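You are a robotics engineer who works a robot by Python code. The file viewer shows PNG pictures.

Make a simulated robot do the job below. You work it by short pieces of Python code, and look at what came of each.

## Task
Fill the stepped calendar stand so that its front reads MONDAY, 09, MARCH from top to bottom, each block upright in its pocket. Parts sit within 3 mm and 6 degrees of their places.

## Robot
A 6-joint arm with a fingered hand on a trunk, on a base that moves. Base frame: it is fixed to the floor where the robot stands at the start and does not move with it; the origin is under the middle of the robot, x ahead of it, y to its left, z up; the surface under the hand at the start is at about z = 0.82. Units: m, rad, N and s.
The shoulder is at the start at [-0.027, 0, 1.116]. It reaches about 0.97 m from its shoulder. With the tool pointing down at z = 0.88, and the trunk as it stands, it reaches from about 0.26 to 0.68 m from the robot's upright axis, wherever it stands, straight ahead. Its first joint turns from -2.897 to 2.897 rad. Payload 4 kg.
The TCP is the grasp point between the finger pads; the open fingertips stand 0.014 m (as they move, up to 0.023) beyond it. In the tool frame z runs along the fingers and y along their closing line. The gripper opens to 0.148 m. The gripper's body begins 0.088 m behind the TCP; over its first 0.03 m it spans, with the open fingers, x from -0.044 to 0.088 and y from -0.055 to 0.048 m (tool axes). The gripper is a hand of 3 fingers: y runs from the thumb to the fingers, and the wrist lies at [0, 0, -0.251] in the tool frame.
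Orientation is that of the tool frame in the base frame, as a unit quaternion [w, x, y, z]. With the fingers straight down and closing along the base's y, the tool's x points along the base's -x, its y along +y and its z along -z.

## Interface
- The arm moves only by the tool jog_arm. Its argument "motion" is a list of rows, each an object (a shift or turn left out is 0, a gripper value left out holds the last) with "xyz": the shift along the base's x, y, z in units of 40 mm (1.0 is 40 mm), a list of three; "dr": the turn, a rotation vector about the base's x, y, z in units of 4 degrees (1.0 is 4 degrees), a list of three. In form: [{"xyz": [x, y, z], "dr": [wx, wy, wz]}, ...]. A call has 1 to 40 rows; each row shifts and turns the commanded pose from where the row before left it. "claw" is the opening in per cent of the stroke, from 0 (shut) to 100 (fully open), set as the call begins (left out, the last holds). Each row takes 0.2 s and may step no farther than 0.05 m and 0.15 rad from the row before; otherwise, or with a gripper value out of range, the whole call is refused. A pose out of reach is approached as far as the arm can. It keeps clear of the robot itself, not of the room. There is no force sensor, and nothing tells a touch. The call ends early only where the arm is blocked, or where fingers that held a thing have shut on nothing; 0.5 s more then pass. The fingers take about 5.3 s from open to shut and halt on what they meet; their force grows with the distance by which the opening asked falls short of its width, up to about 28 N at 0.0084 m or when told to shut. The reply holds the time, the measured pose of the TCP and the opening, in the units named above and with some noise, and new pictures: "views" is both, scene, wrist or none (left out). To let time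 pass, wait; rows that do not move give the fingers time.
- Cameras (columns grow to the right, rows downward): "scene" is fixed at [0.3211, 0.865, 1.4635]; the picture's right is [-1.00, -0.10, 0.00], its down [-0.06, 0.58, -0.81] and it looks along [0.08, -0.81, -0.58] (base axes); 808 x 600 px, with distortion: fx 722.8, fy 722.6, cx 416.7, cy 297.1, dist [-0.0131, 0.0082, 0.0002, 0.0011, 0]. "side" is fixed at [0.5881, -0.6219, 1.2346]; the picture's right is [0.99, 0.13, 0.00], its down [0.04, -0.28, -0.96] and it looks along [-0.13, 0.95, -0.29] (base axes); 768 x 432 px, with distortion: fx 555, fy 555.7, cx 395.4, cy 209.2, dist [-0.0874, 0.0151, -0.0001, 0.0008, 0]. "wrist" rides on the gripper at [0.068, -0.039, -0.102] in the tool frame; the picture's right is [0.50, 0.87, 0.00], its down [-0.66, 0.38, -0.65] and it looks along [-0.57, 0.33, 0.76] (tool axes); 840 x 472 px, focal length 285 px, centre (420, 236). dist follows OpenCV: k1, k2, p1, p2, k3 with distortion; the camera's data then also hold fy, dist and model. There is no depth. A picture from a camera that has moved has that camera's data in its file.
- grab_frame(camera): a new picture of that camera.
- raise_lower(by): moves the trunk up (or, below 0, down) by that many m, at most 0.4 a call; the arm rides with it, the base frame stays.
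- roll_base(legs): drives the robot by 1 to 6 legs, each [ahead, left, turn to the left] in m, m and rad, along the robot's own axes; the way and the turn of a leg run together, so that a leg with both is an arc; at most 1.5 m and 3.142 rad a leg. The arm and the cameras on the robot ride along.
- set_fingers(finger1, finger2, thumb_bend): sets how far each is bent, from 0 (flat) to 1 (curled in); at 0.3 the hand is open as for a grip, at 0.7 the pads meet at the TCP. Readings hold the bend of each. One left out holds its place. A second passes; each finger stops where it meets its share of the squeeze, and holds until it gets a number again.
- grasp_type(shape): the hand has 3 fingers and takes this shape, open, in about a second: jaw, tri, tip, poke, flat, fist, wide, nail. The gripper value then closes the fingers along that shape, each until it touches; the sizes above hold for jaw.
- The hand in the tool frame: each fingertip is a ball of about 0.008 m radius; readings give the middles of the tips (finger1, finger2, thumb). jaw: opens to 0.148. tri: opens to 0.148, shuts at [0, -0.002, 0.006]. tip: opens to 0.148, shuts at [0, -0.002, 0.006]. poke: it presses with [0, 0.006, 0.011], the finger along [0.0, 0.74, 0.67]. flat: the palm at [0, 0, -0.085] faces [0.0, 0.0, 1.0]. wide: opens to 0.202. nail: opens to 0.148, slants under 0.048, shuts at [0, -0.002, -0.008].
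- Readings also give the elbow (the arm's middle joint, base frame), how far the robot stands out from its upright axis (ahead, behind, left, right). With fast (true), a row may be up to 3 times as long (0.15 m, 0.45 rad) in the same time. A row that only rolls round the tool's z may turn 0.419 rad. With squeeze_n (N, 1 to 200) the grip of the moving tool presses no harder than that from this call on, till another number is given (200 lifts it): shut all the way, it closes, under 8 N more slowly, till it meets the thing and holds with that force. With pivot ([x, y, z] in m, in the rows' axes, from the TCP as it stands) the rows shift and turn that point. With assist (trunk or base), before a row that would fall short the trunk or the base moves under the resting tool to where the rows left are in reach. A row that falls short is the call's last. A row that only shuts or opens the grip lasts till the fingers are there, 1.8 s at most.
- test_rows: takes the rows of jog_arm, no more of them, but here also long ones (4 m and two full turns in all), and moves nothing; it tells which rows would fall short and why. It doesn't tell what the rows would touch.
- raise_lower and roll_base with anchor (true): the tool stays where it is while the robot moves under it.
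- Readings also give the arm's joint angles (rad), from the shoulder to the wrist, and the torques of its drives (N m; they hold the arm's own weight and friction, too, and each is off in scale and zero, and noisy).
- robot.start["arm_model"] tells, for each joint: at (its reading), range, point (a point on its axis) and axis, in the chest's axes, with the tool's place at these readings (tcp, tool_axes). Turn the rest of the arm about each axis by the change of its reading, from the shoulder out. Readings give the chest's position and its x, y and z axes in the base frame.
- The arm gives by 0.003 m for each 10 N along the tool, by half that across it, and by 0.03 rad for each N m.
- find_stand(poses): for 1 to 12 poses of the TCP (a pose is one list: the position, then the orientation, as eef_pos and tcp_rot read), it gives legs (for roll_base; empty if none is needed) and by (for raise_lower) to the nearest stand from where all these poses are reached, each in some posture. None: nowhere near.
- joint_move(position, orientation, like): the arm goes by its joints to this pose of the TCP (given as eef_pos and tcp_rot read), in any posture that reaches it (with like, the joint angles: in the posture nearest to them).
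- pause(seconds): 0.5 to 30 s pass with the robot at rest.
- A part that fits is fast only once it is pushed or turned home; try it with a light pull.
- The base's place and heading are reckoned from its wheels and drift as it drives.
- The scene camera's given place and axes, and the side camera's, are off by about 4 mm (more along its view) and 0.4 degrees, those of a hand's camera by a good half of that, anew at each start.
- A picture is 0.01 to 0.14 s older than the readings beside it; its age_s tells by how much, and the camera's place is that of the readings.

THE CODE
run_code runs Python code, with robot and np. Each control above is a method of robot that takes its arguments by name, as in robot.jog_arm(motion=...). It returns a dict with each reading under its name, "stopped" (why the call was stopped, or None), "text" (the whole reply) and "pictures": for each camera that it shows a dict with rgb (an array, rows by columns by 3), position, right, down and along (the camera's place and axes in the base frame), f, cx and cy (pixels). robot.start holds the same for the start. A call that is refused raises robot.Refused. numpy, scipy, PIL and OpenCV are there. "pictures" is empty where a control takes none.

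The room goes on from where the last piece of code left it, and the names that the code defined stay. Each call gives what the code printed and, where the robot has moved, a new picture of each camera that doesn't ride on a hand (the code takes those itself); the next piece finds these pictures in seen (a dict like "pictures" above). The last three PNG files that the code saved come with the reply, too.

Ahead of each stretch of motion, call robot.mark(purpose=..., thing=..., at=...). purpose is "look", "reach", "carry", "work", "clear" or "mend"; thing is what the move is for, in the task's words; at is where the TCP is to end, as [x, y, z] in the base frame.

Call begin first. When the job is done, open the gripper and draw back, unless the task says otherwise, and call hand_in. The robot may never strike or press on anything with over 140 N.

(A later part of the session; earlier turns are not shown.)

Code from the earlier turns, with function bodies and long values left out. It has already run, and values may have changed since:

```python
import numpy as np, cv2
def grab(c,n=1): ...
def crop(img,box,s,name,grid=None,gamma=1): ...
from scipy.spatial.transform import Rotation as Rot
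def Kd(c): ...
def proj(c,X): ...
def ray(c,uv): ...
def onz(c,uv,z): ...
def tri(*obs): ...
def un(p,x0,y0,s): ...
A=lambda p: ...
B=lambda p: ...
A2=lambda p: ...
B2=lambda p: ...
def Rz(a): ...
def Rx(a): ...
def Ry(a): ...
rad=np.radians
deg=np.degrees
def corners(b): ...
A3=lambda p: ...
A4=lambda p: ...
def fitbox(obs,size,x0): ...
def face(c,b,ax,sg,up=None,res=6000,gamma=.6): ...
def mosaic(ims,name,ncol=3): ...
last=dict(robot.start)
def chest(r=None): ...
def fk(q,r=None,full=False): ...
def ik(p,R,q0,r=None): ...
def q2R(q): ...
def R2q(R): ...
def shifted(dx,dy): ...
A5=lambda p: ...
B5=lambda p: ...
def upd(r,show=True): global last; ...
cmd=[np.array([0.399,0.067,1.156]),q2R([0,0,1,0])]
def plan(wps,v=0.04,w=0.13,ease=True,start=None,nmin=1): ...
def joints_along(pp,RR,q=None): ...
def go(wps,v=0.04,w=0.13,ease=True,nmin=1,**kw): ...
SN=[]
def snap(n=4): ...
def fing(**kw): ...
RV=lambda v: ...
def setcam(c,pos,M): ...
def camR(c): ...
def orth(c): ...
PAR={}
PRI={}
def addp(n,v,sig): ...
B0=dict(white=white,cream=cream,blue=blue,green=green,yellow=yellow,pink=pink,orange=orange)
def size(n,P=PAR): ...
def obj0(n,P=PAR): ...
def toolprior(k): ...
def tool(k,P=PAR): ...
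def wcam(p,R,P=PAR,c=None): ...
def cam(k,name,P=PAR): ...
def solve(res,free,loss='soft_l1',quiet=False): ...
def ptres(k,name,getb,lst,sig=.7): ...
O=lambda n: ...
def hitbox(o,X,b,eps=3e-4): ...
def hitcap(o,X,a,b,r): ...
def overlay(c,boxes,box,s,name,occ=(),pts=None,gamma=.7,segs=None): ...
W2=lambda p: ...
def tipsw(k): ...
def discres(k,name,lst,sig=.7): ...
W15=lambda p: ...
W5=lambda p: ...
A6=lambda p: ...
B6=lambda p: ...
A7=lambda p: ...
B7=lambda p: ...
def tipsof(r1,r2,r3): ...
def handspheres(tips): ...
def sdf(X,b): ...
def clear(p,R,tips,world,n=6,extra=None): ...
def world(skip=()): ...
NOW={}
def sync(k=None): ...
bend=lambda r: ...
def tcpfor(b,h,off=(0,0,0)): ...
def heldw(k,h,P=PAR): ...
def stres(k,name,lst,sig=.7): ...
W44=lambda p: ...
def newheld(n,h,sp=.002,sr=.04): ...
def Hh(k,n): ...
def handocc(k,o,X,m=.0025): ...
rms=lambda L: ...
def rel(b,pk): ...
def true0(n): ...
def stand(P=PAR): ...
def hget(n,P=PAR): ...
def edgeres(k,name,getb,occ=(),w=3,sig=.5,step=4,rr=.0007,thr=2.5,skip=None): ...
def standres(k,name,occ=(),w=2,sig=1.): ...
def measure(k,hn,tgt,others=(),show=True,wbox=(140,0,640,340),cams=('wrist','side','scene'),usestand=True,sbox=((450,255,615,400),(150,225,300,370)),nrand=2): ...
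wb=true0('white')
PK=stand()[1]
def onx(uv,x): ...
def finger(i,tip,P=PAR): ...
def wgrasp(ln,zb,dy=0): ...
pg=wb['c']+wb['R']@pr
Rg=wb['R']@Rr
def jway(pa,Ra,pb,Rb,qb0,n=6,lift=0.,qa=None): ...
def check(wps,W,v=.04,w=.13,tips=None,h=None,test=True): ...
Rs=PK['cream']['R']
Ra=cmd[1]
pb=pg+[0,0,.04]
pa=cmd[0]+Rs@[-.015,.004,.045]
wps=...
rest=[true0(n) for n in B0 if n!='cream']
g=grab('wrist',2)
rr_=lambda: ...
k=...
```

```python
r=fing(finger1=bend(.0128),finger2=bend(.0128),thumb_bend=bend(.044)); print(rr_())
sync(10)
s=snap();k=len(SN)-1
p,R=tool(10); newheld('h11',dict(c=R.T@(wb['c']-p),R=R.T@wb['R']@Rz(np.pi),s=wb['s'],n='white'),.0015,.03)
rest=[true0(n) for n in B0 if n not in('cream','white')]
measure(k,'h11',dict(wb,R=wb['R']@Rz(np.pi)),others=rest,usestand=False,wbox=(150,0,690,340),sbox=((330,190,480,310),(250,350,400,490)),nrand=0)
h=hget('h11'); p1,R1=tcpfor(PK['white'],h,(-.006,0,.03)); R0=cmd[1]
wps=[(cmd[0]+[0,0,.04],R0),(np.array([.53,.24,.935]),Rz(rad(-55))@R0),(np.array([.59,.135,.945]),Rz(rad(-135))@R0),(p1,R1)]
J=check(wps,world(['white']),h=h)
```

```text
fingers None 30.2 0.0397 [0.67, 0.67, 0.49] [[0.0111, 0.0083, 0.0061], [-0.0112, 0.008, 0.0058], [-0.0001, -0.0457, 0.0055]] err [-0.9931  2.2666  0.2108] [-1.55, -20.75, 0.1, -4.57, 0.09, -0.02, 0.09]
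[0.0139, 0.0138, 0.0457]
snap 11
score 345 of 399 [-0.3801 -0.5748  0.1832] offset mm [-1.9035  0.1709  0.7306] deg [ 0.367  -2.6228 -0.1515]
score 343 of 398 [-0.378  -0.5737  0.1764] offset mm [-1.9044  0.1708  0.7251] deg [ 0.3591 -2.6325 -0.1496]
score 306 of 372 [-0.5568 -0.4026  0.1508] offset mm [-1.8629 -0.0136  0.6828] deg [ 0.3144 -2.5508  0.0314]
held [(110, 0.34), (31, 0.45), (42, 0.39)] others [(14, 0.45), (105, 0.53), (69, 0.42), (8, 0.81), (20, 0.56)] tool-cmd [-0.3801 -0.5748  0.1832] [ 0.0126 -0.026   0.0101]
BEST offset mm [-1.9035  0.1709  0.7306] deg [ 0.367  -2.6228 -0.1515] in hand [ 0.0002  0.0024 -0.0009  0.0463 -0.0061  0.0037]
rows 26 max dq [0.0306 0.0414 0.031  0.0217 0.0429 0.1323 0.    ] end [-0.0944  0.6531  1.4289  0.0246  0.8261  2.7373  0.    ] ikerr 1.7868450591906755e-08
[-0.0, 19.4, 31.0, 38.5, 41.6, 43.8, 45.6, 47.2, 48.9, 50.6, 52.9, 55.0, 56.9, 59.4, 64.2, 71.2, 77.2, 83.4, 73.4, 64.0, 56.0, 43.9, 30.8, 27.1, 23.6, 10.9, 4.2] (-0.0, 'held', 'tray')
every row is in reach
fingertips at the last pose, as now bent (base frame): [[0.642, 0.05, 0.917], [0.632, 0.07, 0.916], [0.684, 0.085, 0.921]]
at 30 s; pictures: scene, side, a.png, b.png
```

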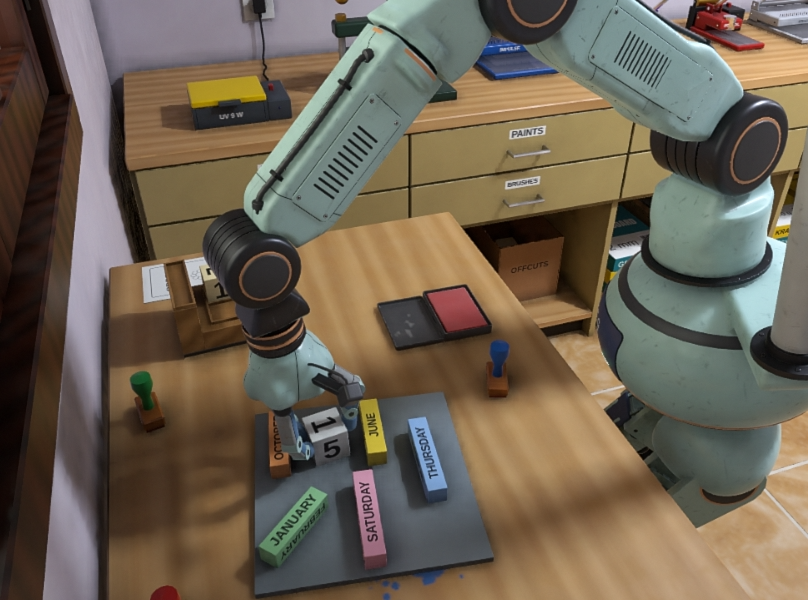

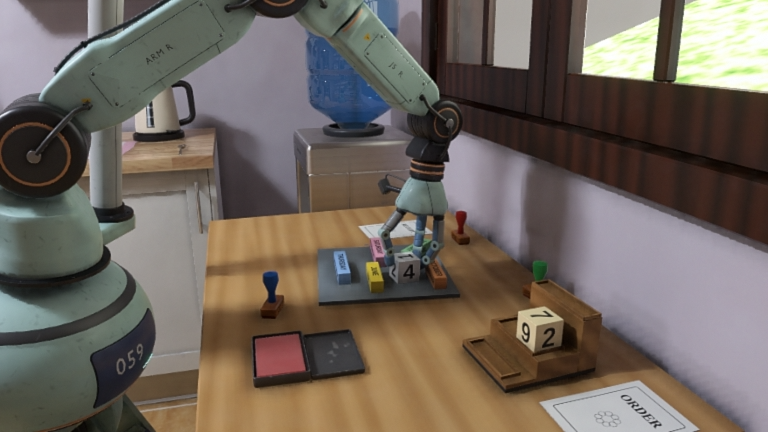

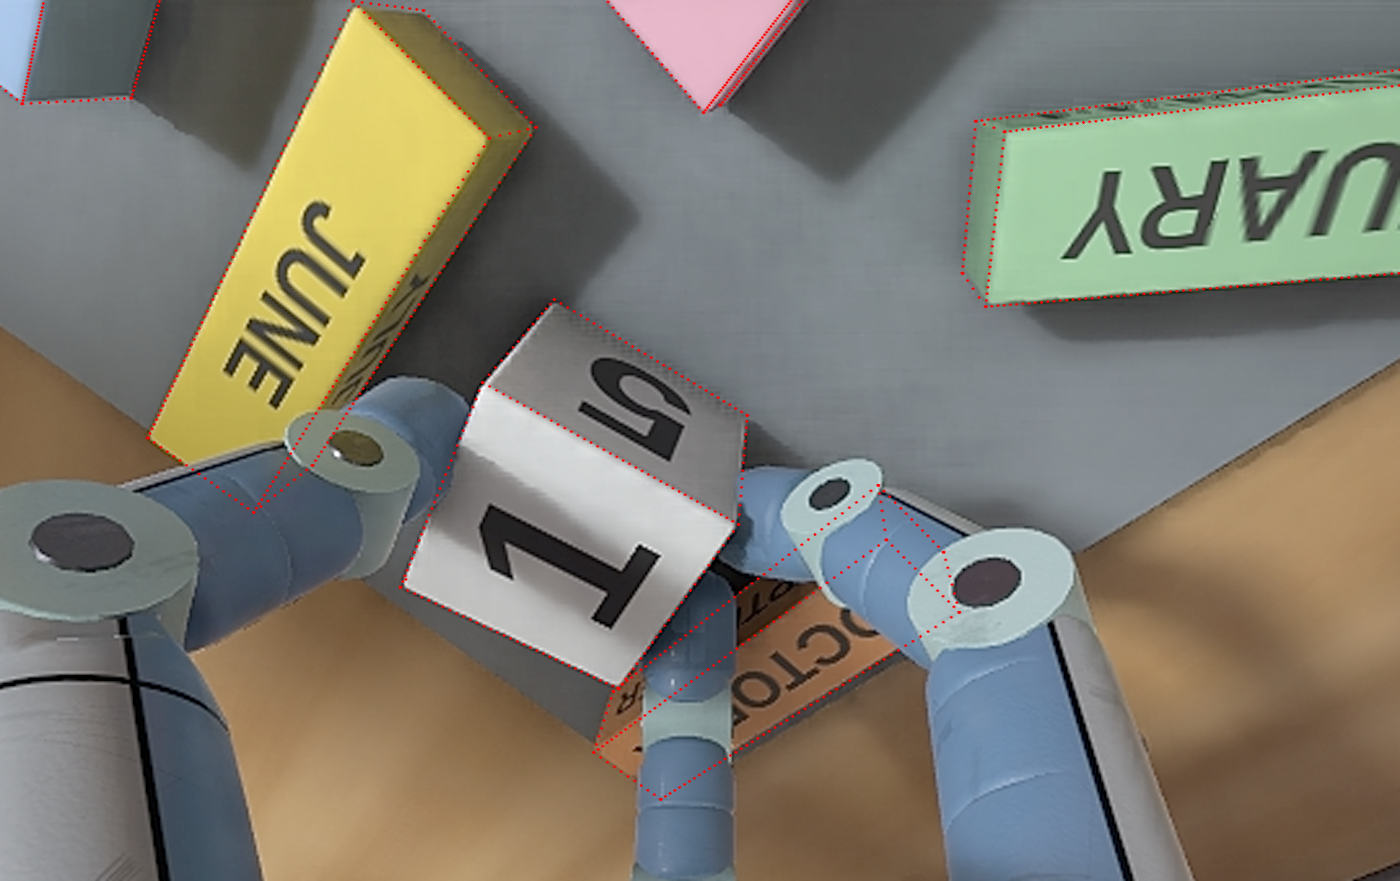

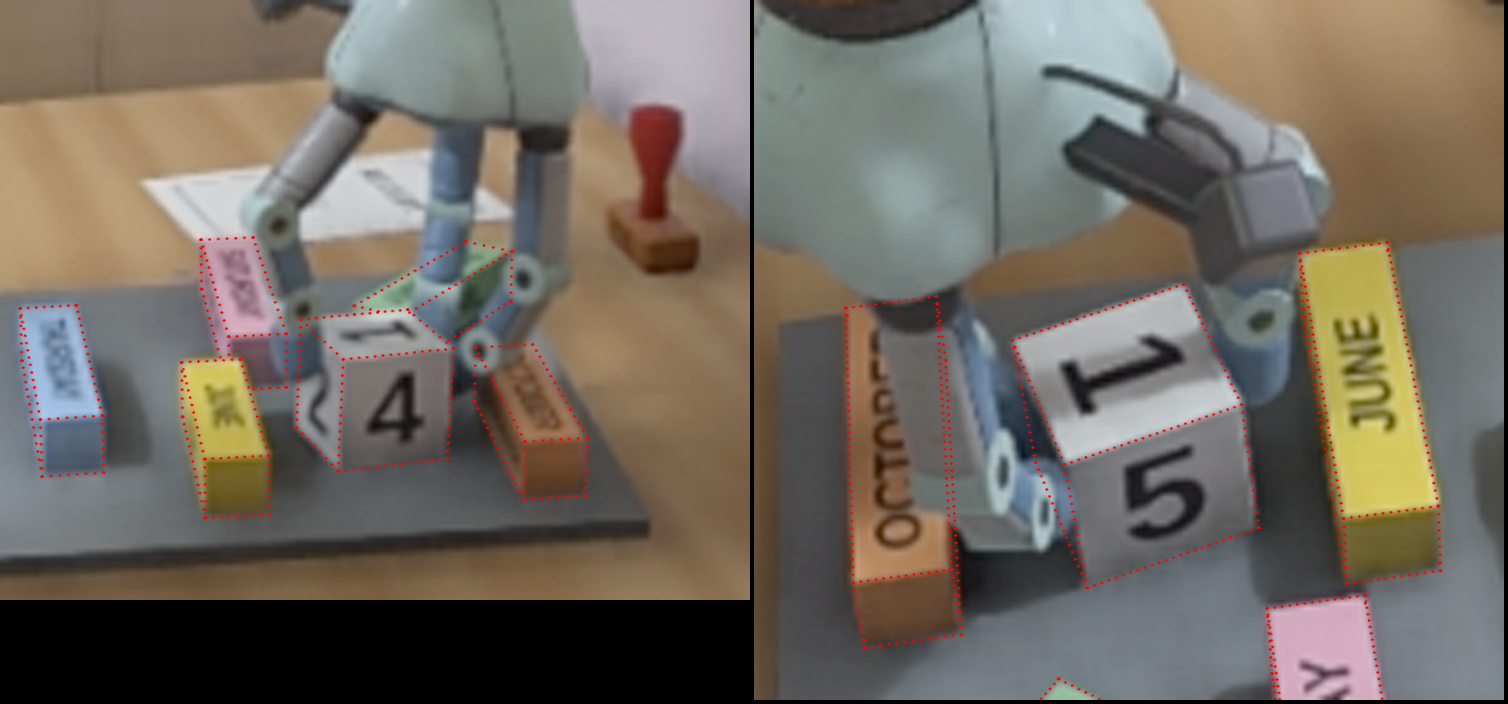

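```python
p1,R1=tcpfor(PK['white'],h,(-.005,.004,.022))
wps=[(cmd[0]+[0,0,.04],R0),(np.array([.53,.24,.93]),Rz(rad(-55))@R0),(np.array([.59,.14,.935]),Rz(rad(-140))@R0),(p1,R1)]
J=check(wps,world(['white']),h=h,test=False)
robot.mark(purpose='carry',thing='number cube with the 0',at=tcpfor(PK['white'],h)[0].round(4).tolist())
r=go(wps)
s=snap();k=len(SN)-1
newheld('h12',hget('h11'),.001,.03)
measure(k,'h12',PK['white'],others=[NOW['cream']],wbox=(100,0,700,380))
```

```text
rows 26 max dq [0.0306 0.0417 0.035  0.0217 0.0432 0.1306 0.    ] end [-0.1013  0.6636  1.435   0.0228  0.8093  2.7449  0.    ] ikerr 1.4461893769119786e-08
[-0.0, 19.4, 30.5, 37.2, 39.5, 41.0, 42.2, 43.3, 44.4, 45.3, 46.9, 48.1, 49.3, 50.5, 53.7, 59.1, 63.9, 68.7, 75.6, 65.4, 55.0, 45.0, 34.9, 25.9, 17.8, 13.1, 8.2] (-0.0, 'held', 'tray')
rows 26 stopped None t 35.9 cmd [0.6426 0.0684 0.9152] err mm [-0.022   0.3088  0.8412] deg [-0.0963  0.5845  0.4416]
  w 0.0395 [0.67, 0.67, 0.49] [[0.0111, 0.0083, 0.0061], [-0.0112, 0.008, 0.0058], [0.0, -0.0451, 0.0058]] q [-0.101, 0.668, 0.0, 1.422, 0.021, 0.829, 2.738] tq [-0.58, -22.06, 0.17, -5.43, 0.0, -0.26, 0.03] chest [0.0026, -0.0002, 1.1208]
snap 12
score 260 of 303 [0.4003 1.6758 1.8337] offset mm [-4.4906  5.8114 23.5216] deg [-0.6218  1.9689 -0.2892]
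score 264 of 320 [0.4947 1.6892 2.1321] offset mm [-4.4794  5.8176 23.6705] deg [-0.5869  2.2489 -0.2863]
score 263 of 320 [0.4947 1.6888 2.1321] offset mm [-4.4797  5.8171 23.6706] deg [-0.5876  2.2486 -0.286 ]
score 263 of 320 [0.4947 1.6901 2.1316] offset mm [-4.4789  5.8181 23.67  ] deg [-0.5871  2.2491 -0.2868]
score 271 of 305 [0.1947 1.4044 1.3031] offset mm [-4.6167  5.677  23.3196] deg [-0.523   1.2832 -0.22  ]
held [(110, 0.26), (25, 0.2), (43, 0.52)] others [(51, 0.51)] tool-cmd [0.1947 1.4044 1.3031] [-0.4385  0.8838  0.442 ]
BEST offset mm [-4.6167  5.677  23.3196] deg [-0.523   1.2832 -0.22  ] in hand [-0.0004  0.0001 -0.0004 -0.0053  0.0105  0.0106]
at 36 s; pictures: scene, side, a.png, b.png
```

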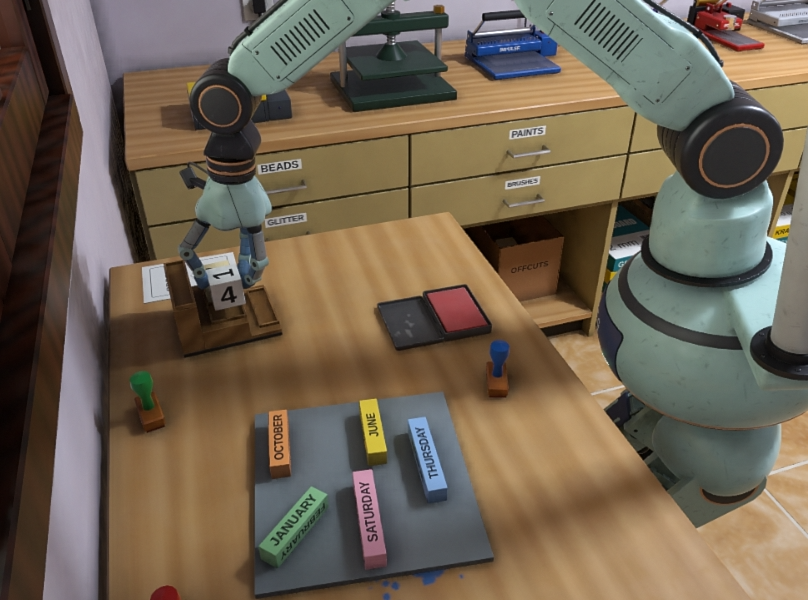

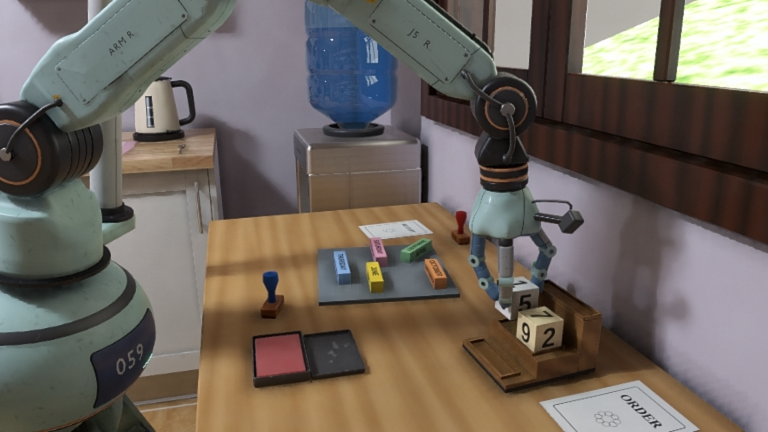

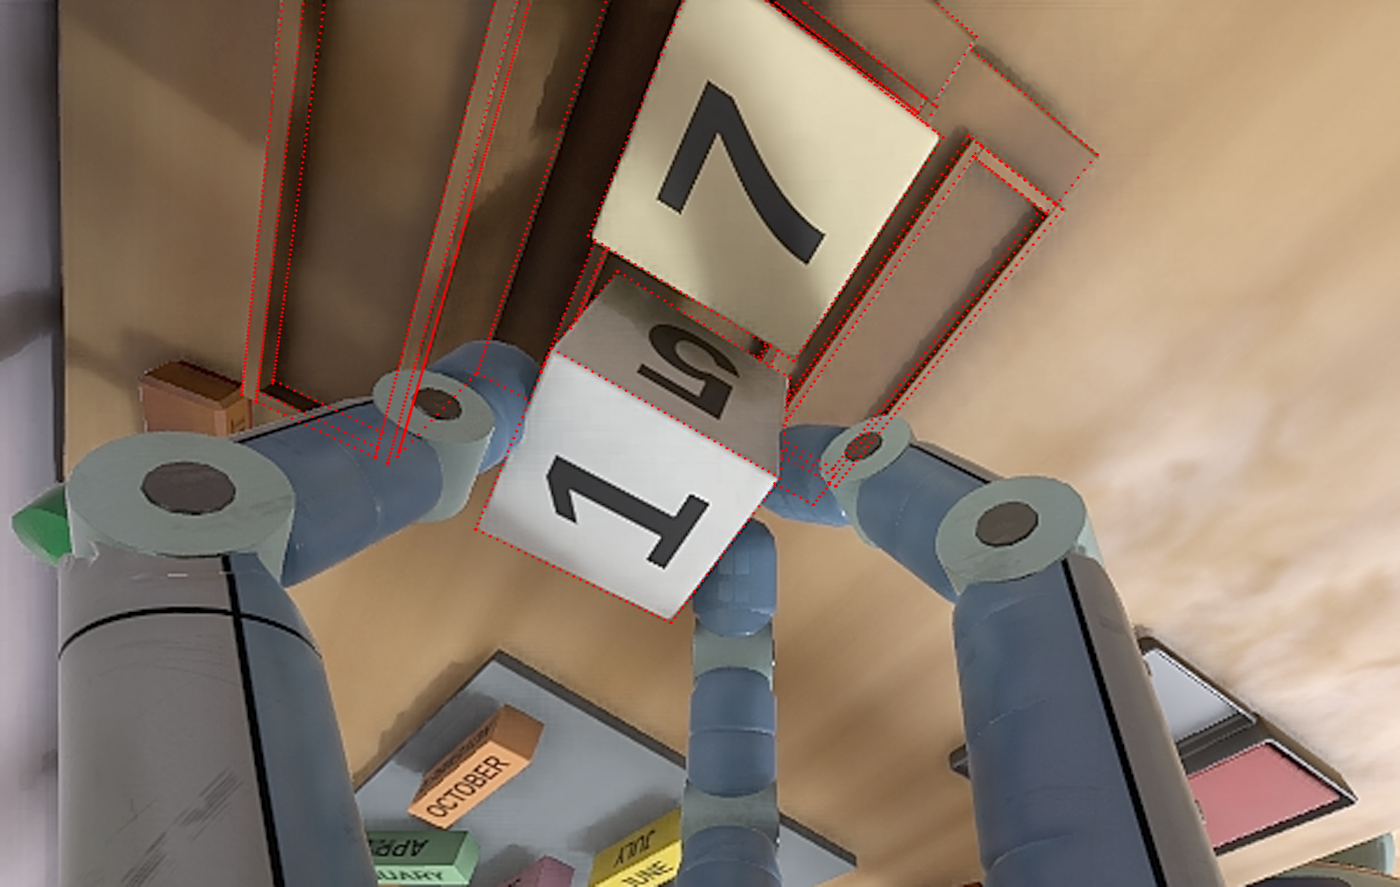

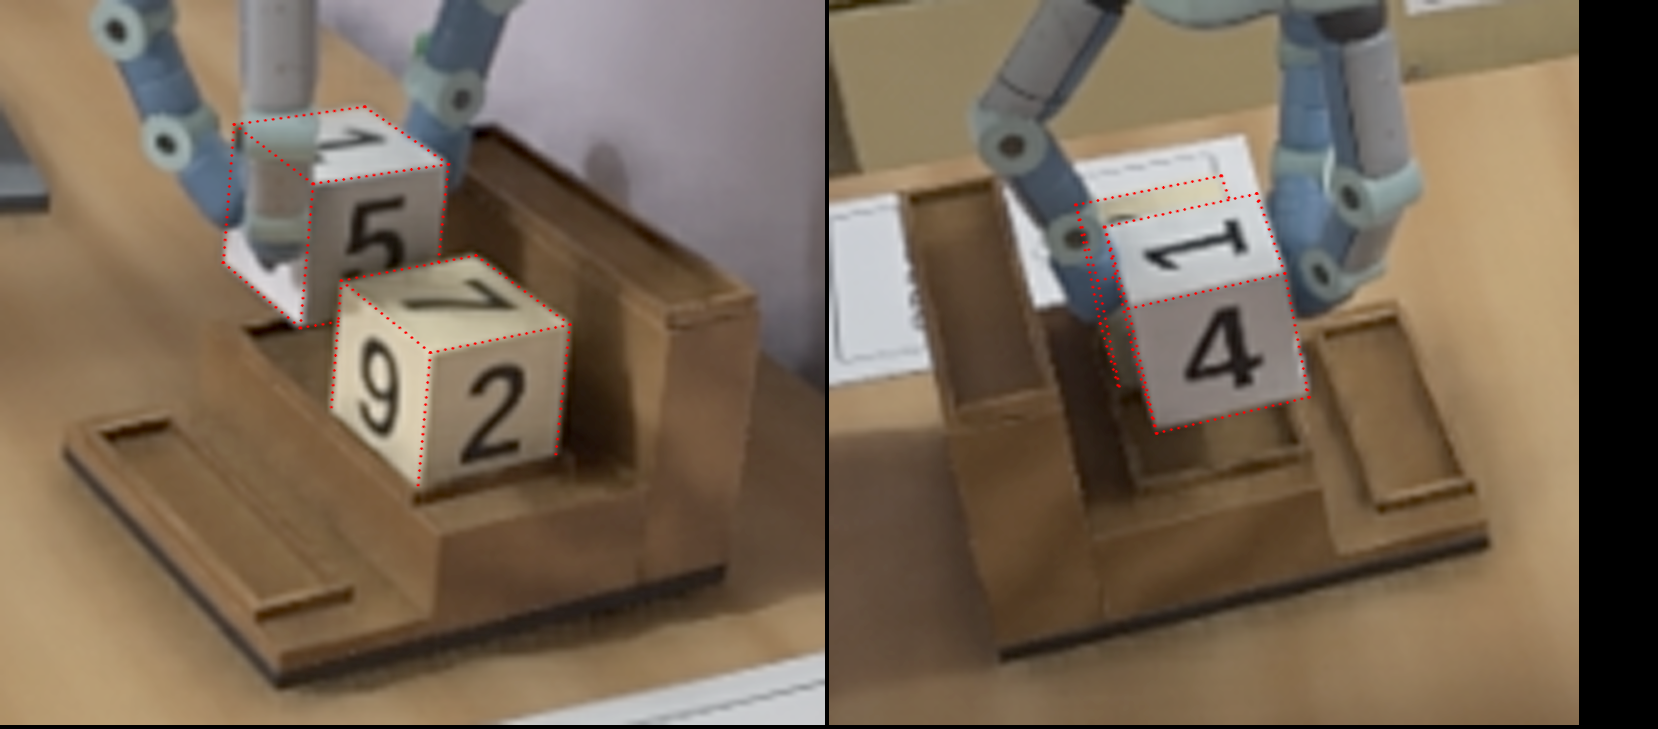

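```python
sync(12); h=hget('h12')
print(clear(*tcpfor(PK['white'],h),last['fingertips'],world(['white']),4))
r=go([tcpfor(PK['white'],h,(0,0,.0085))],v=.006)
s=snap();k=len(SN)-1
newheld('h13',hget('h12'),.0004,.01)
measure(k,'h13',PK['white'],others=[NOW['cream']],wbox=(100,0,700,380))
```

```text
[(0.7, 'f1dist', 'cream'), (1.3, 'thdist', 'topF'), (2.3, 'thdist', 's3'), (2.6, 'f1tip', 'cream')]
rows 3 stopped None t 36.8 cmd [0.6494 0.0666 0.9012] err mm [ 0.3293 -2.8936 -2.4847] deg [ 0.0839 -0.2872 -0.0515]
  w 0.0395 [0.67, 0.67, 0.49] [[0.0111, 0.0083, 0.0061], [-0.0112, 0.008, 0.0058], [0.0, -0.0451, 0.0058]] q [-0.087, 0.696, 0.0, 1.419, 0.045, 0.789, 2.705] tq [-0.05, -22.01, 0.21, -5.28, 0.13, -0.28, 0.04] chest [0.0026, -0.0002, 1.1208]
snap 13
score 199 of 256 [ 0.8487 -0.0733 -0.2142] offset mm [ 0.3039 -0.2196  7.8498] deg [0.0112 1.0866 0.392 ]
score 198 of 255 [ 0.8445 -0.0731 -0.2377] offset mm [ 0.3062 -0.2222  7.8402] deg [0.007  1.063  0.3934]
score 200 of 246 [ 0.1211 -3.2388 -0.9688] offset mm [-1.5013 -3.0595  7.2525] deg [-0.4291  0.3492 -0.4208]
score 238 of 286 [-1.0562 -1.0133 -0.1118] offset mm [-1.393  -0.4459  8.2857] deg [-0.1463 -0.2279 -0.3261]
score 206 of 268 [ 0.9167 -0.1156  0.2459] offset mm [ 0.222  -0.1834  8.0627] deg [0.1335 1.5475 0.3949]
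held [(78, 0.21), (20, 0.34), (43, 0.47)] others [(63, 0.51)] tool-cmd [-1.0562 -1.0133 -0.1118] [ 0.1552 -0.376  -0.3797]
BEST offset mm [-1.393  -0.4459  8.2857] deg [-0.1463 -0.2279 -0.3261] in hand [-0.0001  0.0001  0.0002 -0.0031  0.0018 -0.0011]
at 37 s; pictures: scene, side, a.png, b.png
```

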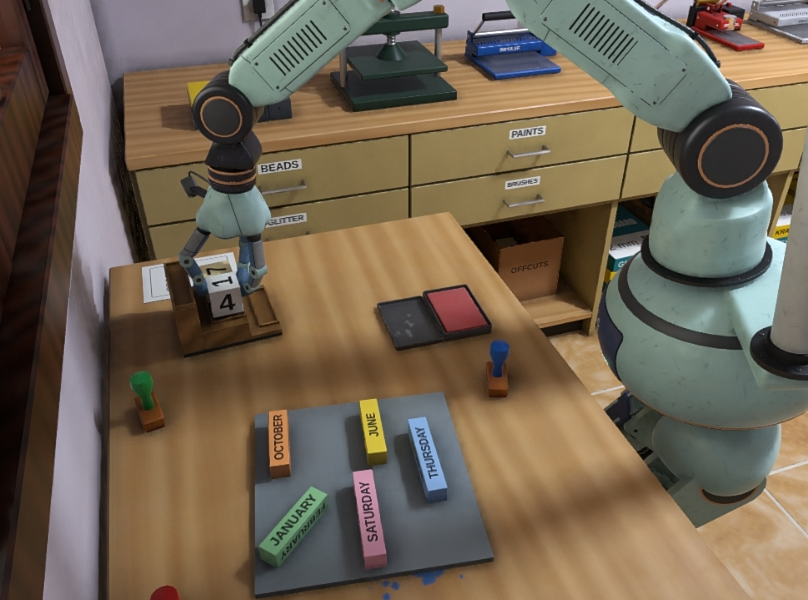

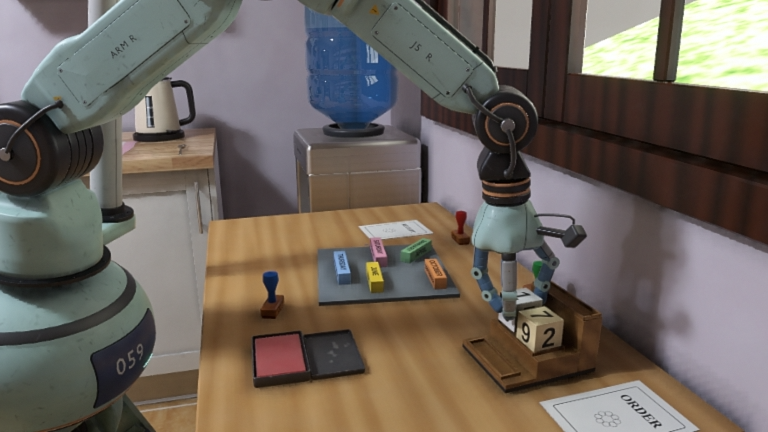

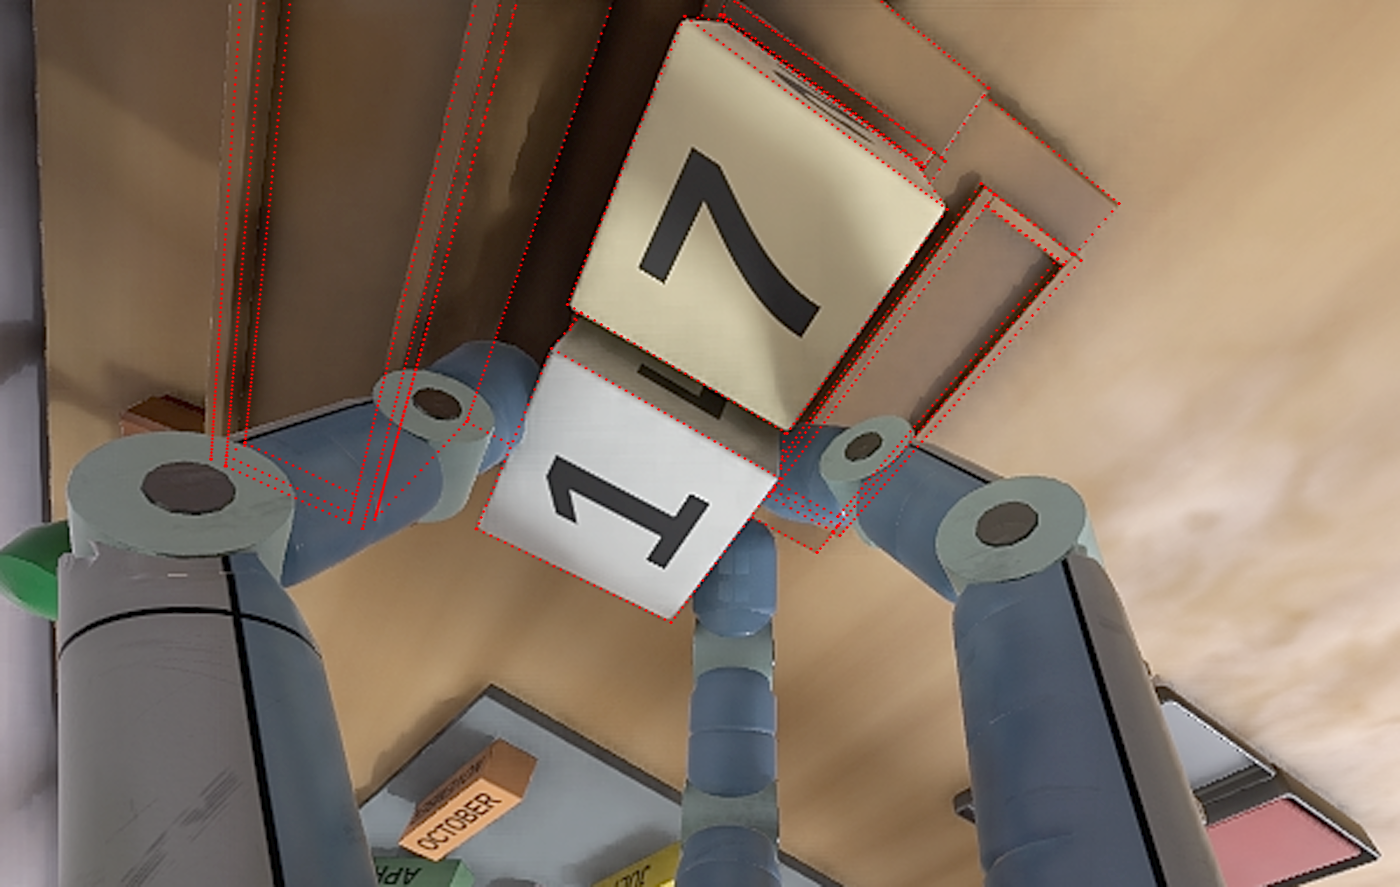

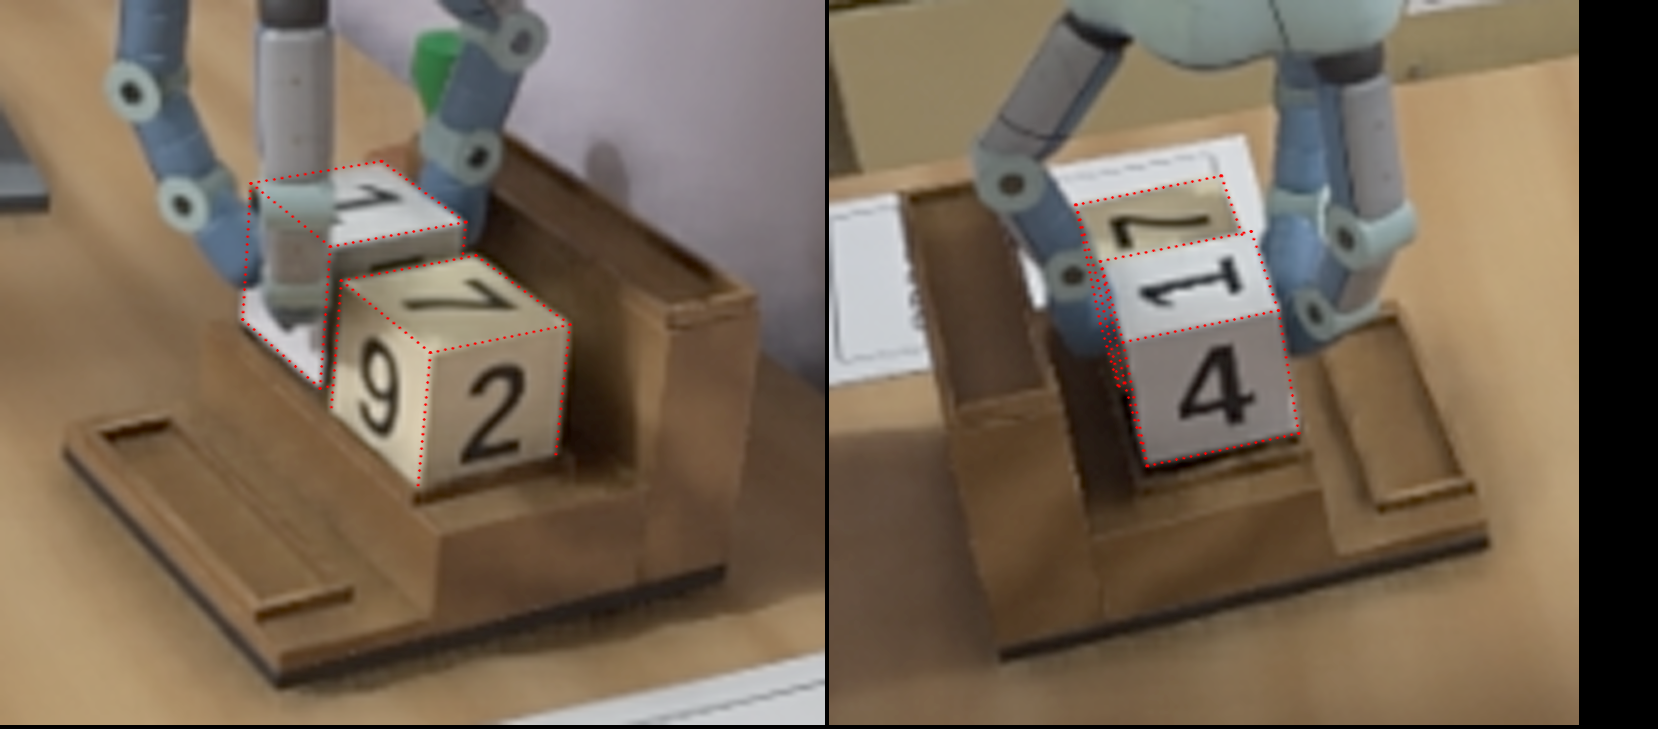

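```python
def measure(k,hn,tgt,others=(),show=True,wbox=(140,0,640,340),cams=('wrist','side','scene'),usestand=True,sbox=((450,255,615,400),(150,225,300,370)),nrand=2,w0=7):
    tool(k); tn='t%d'%k; p0,R0=SN[k]['tp']; PRI[tn]=(np.zeros(6),np.array([.002]*3+[rad(.25)]*3))
    pc_,Rc=SN[k]['cmd']; d0=np.r_[pc_-p0,Rot.from_matrix(Rc@R0.T).as_rotvec()]
    SBx=list(stand()[0].values()); best=None; rng=np.random.default_rng(0)
    starts=[d0,np.r_[d0[:3],0,0,0],np.r_[d0[:3]/2,0,0,0]]+[None]*nrand
    for st_ in starts:
        ws=(w0,5,3,2)
        if st_ is None: st_=best[1][tn]+rng.normal(size=6)*[.0007,.0007,.0007,.002,.002,.002]; ws=(4,3,3,2)
        PAR[tn]=st_.copy()
        if hn: PAR[hn]=np.zeros(6)
        for it,w in enumerate(ws):
            hb=[Hh(k,hn)(PAR)] if hn else []
            R1=standres(k,'wrist',occ=[dict(b,eps=-.002) for b in hb+list(others)],w=w) if usestand and (it>0 or not(hn or others)) else []
            R2=[edgeres(k,nme,Hh(k,hn),occ=[dict(b,eps=-.001) for b in SBx+list(others)],sig=.6,w=min(w,5) if nme=='wrist' else min(w,3)) for nme in cams] if hn else []
            R3=[edgeres(k,'wrist',(lambda P,b=b:b),occ=[dict(x,eps=-.001) for x in SBx+hb+[o for o in others if o is not b]],w=w,sig=1. if it else 2.,step=8) for b in others]
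            solve(R1+R2+R3,[tn]+([hn] if hn else []),loss='cauchy' if it else 'soft',quiet=True)
        a=np.concatenate([g(PAR) for g in R1+R2+R3]); score=np.exp(-a*a).sum()
        print('score %.0f of %d'%(score,len(a)),(tool(k)[0]-pc_)*1e3,*(rel(Hh(k,hn)(PAR),tgt) if hn else ()))
        if best is None or score>best[0]: best=(score,dict(PAR),rms(R2),rms(R3))
    PAR.update(best[1]); print('held',best[2],'others',best[3],'tool-cmd',(tool(k)[0]-pc_)*1e3,deg(Rot.from_matrix(tool(k)[1]@Rc.T).as_rotvec()))
    hb=[Hh(k,hn)(PAR)] if hn else []
    if hn: print('BEST',*rel(hb[0],tgt),'in hand',PAR[hn])
    if show:
        overlay(cam(k,'wrist'),hb+SBx+list(others),wbox,1300/(wbox[2]-wbox[0]),'a.png')
        mosaic([overlay(cam(k,'side'),hb+list(others),sbox[0],4.5,None,occ=SBx),overlay(cam(k,'scene'),hb+list(others),sbox[1],4.5,None,occ=SBx)],'b.png',2)
def fitplaced(n,b,views,occ=(),sp=(.001,.001,.001),sr=(.01,.01,.02),ws=(3,2)):
    key='pl_'+n; addp(key,np.zeros(6),list(sp)+list(sr))
    gb=lambda P:dict(c=b['c']+b['R']@P[key][:3],R=b['R']@RV(P[key][3:]),s=b['s'])
    oc=[dict(x,eps=-.001) for x in list(stand()[0].values())+list(occ)]
    for w in ws:
        Rr=[edgeres(k,c,gb,occ=oc,w=w,sig=.6) for k,c in views]; solve(Rr,[key],loss='cauchy',quiet=True)
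    print(n,rms(Rr),*rel(gb(PAR),b)); return gb(PAR)
NOW['cream']=fitplaced('cream',PK['cream'],[(9,'side'),(10,'side'),(9,'scene')])
measure(13,'h13',PK['white'],others=[NOW['cream']]+rest,wbox=(100,0,700,380),show=False,nrand=3)
```

```text
cream [(41, 0.4), (41, 0.39), (3, 1.53)] offset mm [-0.1167 -0.391   0.269 ] deg [0.1837 0.1051 0.8786]
score 256 of 311 [-1.0535 -1.268  -0.0149] offset mm [-1.6614 -0.7897  8.1288] deg [-0.1855  0.6211 -0.4283]
score 256 of 311 [-1.0534 -1.2675 -0.0156] offset mm [-1.6609 -0.7895  8.1286] deg [-0.1853  0.621  -0.4284]
score 256 of 310 [-1.0461 -1.2781 -0.0124] offset mm [-1.6606 -0.7977  8.1279] deg [-0.1761  0.6239 -0.4294]
score 260 of 307 [-1.1653 -1.3472 -0.6451] offset mm [-1.6354 -0.8947  7.921 ] deg [-0.2253 -0.0279 -0.2944]
score 259 of 307 [-1.153  -1.3682 -0.6414] offset mm [-1.6345 -0.9118  7.9206] deg [-0.214  -0.0278 -0.2956]
score 258 of 306 [-1.1562 -1.362  -0.6386] offset mm [-1.6349 -0.9065  7.9223] deg [-0.2182 -0.0247 -0.2965]
held [(78, 0.34), (20, 0.33), (42, 0.76)] others [(59, 0.49), (0, 0), (0, 0), (0, 0), (0, 0), (24, 0.46)] tool-cmd [-1.1653 -1.3472 -0.6451] [ 0.0201  0.2478 -0.1017]
BEST offset mm [-1.6354 -0.8947  7.921 ] deg [-0.2253 -0.0279 -0.2944] in hand [ 0.0002 -0.0001 -0.0001  0.0041  0.0066  0.0027]
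at 37 s; pictures: none, as the robot has not moved
```

```python
sync(13); h=hget('h13')
r=go([tcpfor(PK['white'],h,(-.0001,-.0001,.007)),tcpfor(PK['white'],h,(-.0001,-.0001,.0022))],v=.002,ease=False)
s=snap();k=len(SN)-1
newheld('h14',hget('h13'),.0005,.015)
measure(k,'h14',PK['white'],others=[NOW['cream']]+rest,wbox=(100,0,700,380))
```

```text
rows 4 stopped None t 37.9 cmd [0.6493 0.0665 0.8948] err mm [ 0.9114 -1.1391  0.0853] deg [ 0.5409 -0.673  -0.0211]
  w 0.0394 [0.67, 0.67, 0.49] [[0.0111, 0.0083, 0.0061], [-0.0115, 0.0074, 0.0061], [0.0, -0.0451, 0.0058]] q [-0.084, 0.707, 0.0, 1.414, 0.059, 0.782, 2.691] tq [0.56, -20.77, 0.11, -4.71, 0.06, -0.32, 0.06] chest [0.0021, -0.0001, 1.1208]
snap 14
score 248 of 293 [ 0.5713 -0.6784  2.1932] offset mm [ 0.0091 -0.7532  4.6379] deg [ 0.1632 -0.6593 -0.2346]
score 248 of 293 [ 0.5713 -0.6784  2.1931] offset mm [ 0.0091 -0.7532  4.6378] deg [ 0.1631 -0.6593 -0.2346]
score 248 of 293 [ 0.5713 -0.6784  2.1932] offset mm [ 0.0091 -0.7531  4.6378] deg [ 0.1631 -0.6595 -0.2347]
score 252 of 296 [ 0.5357 -0.7008  1.9269] offset mm [ 0.0368 -0.7794  4.5423] deg [ 0.1661 -0.9612 -0.1754]
score 250 of 291 [ 0.5165 -0.7091  1.801 ] offset mm [ 0.0489 -0.791   4.4975] deg [ 0.1573 -1.1064 -0.1462]
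held [(77, 0.28), (13, 0.3), (31, 0.58)] others [(69, 0.36), (0, 0), (0, 0), (0, 0), (0, 0), (25, 0.42)] tool-cmd [ 0.5357 -0.7008  1.9269] [ 0.2728 -0.096  -0.267 ]
BEST offset mm [ 0.0368 -0.7794  4.5423] deg [ 0.1661 -0.9612 -0.1754] in hand [-0.0002  0.     -0.0003  0.0131  0.0005 -0.0018]
at 38 s; pictures: scene, side, a.png, b.png
```

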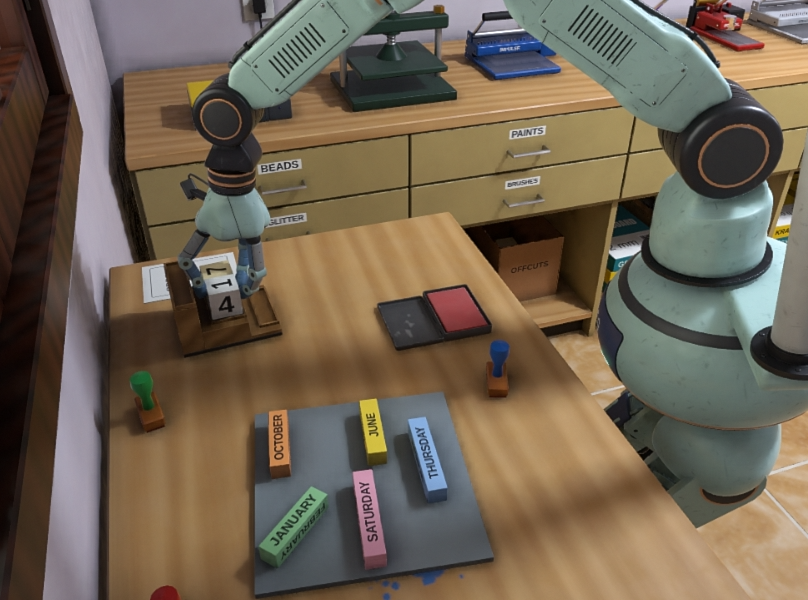

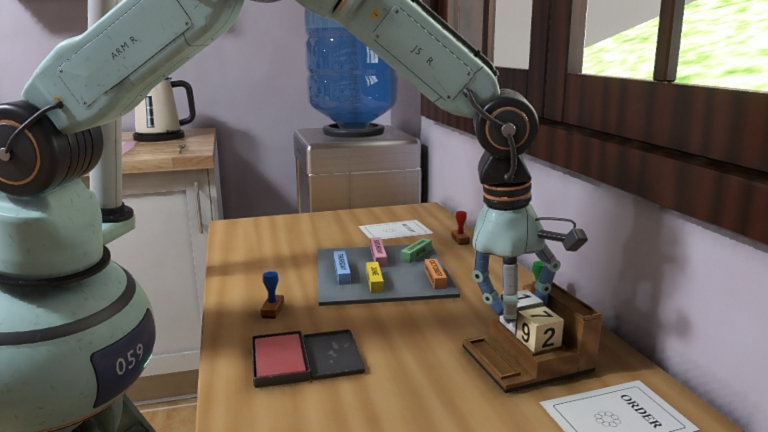

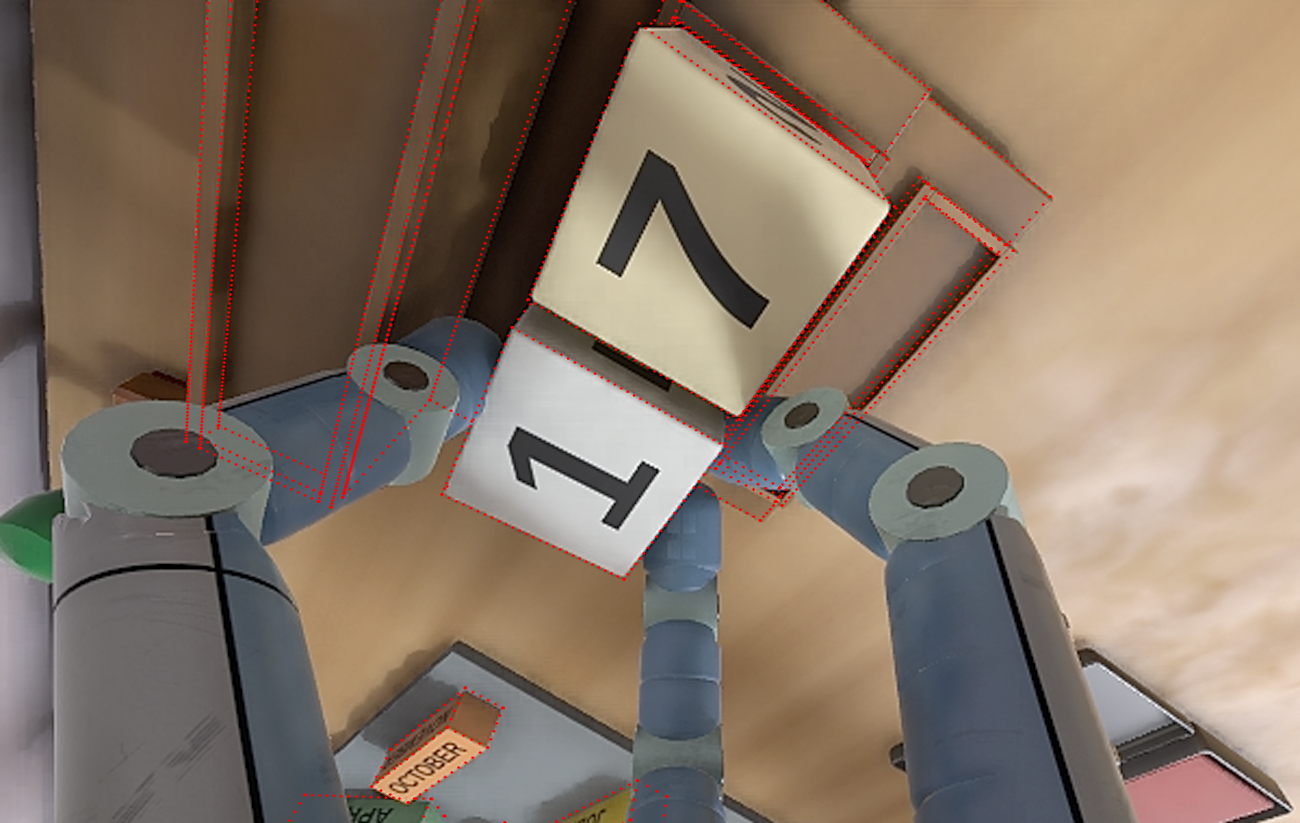

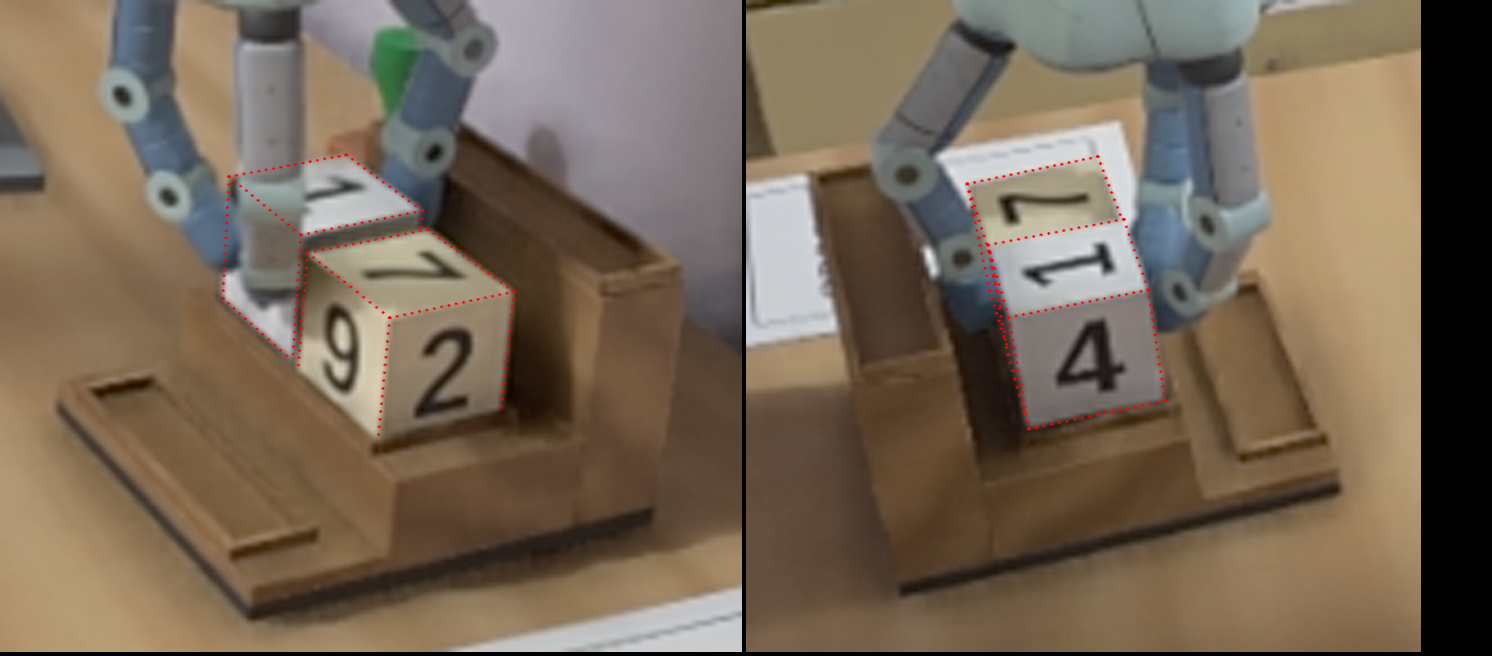

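```python
Rs=PK['white']['R']
r=go([(cmd[0]+Rs@[-.0003,.001,0],cmd[1])],v=.0006,ease=False)
s=snap();k=len(SN)-1
newheld('h15',hget('h14'),.0005,.015)
measure(k,'h15',PK['white'],others=[NOW['cream']]+rest,wbox=(100,0,700,380))
```

```text
rows 2 stopped None t 38.6 cmd [0.6486 0.0673 0.8948] err mm [ 0.6407 -2.0861  0.5853] deg [ 0.5431 -0.6675 -0.1194]
  w 0.0394 [0.67, 0.67, 0.49] [[0.0111, 0.0083, 0.0061], [-0.0115, 0.0074, 0.0061], [0.0, -0.0451, 0.0058]] q [-0.086, 0.703, 0.0, 1.421, 0.059, 0.777, 2.695] tq [-1.06, -19.96, 0.13, -4.13, 0.21, 0.03, 0.07] chest [0.0024, -0.0003, 1.1208]
snap 15
score 251 of 295 [ 0.4444 -1.0524  1.7154] offset mm [-0.3933 -0.2166  4.3801] deg [ 0.0857 -1.4051 -0.4854]
score 251 of 295 [ 0.4443 -1.0522  1.7152] offset mm [-0.3932 -0.2165  4.3799] deg [ 0.0857 -1.4052 -0.4854]
score 251 of 295 [ 0.4443 -1.0523  1.7153] offset mm [-0.3933 -0.2166  4.3801] deg [ 0.0856 -1.4055 -0.4855]
score 258 of 300 [ 0.3884 -1.0805  1.2786] offset mm [-0.3469 -0.2538  4.2198] deg [ 0.09   -1.8903 -0.3854]
score 253 of 303 [ 0.4122 -1.0653  1.4528] offset mm [-0.3632 -0.2363  4.2823] deg [ 0.0918 -1.6907 -0.4251]
held [(78, 0.31), (13, 0.17), (31, 0.62)] others [(69, 0.32), (0, 0), (0, 0), (0, 0), (0, 0), (25, 0.38)] tool-cmd [ 0.3884 -1.0805  1.2786] [ 0.3658 -0.2916 -0.3424]
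BEST offset mm [-0.3469 -0.2538  4.2198] deg [ 0.09   -1.8903 -0.3854] in hand [ 0.0002 -0.0002 -0.0002  0.0125  0.0015  0.0021]
at 39 s; pictures: scene, side, a.png, b.png
```

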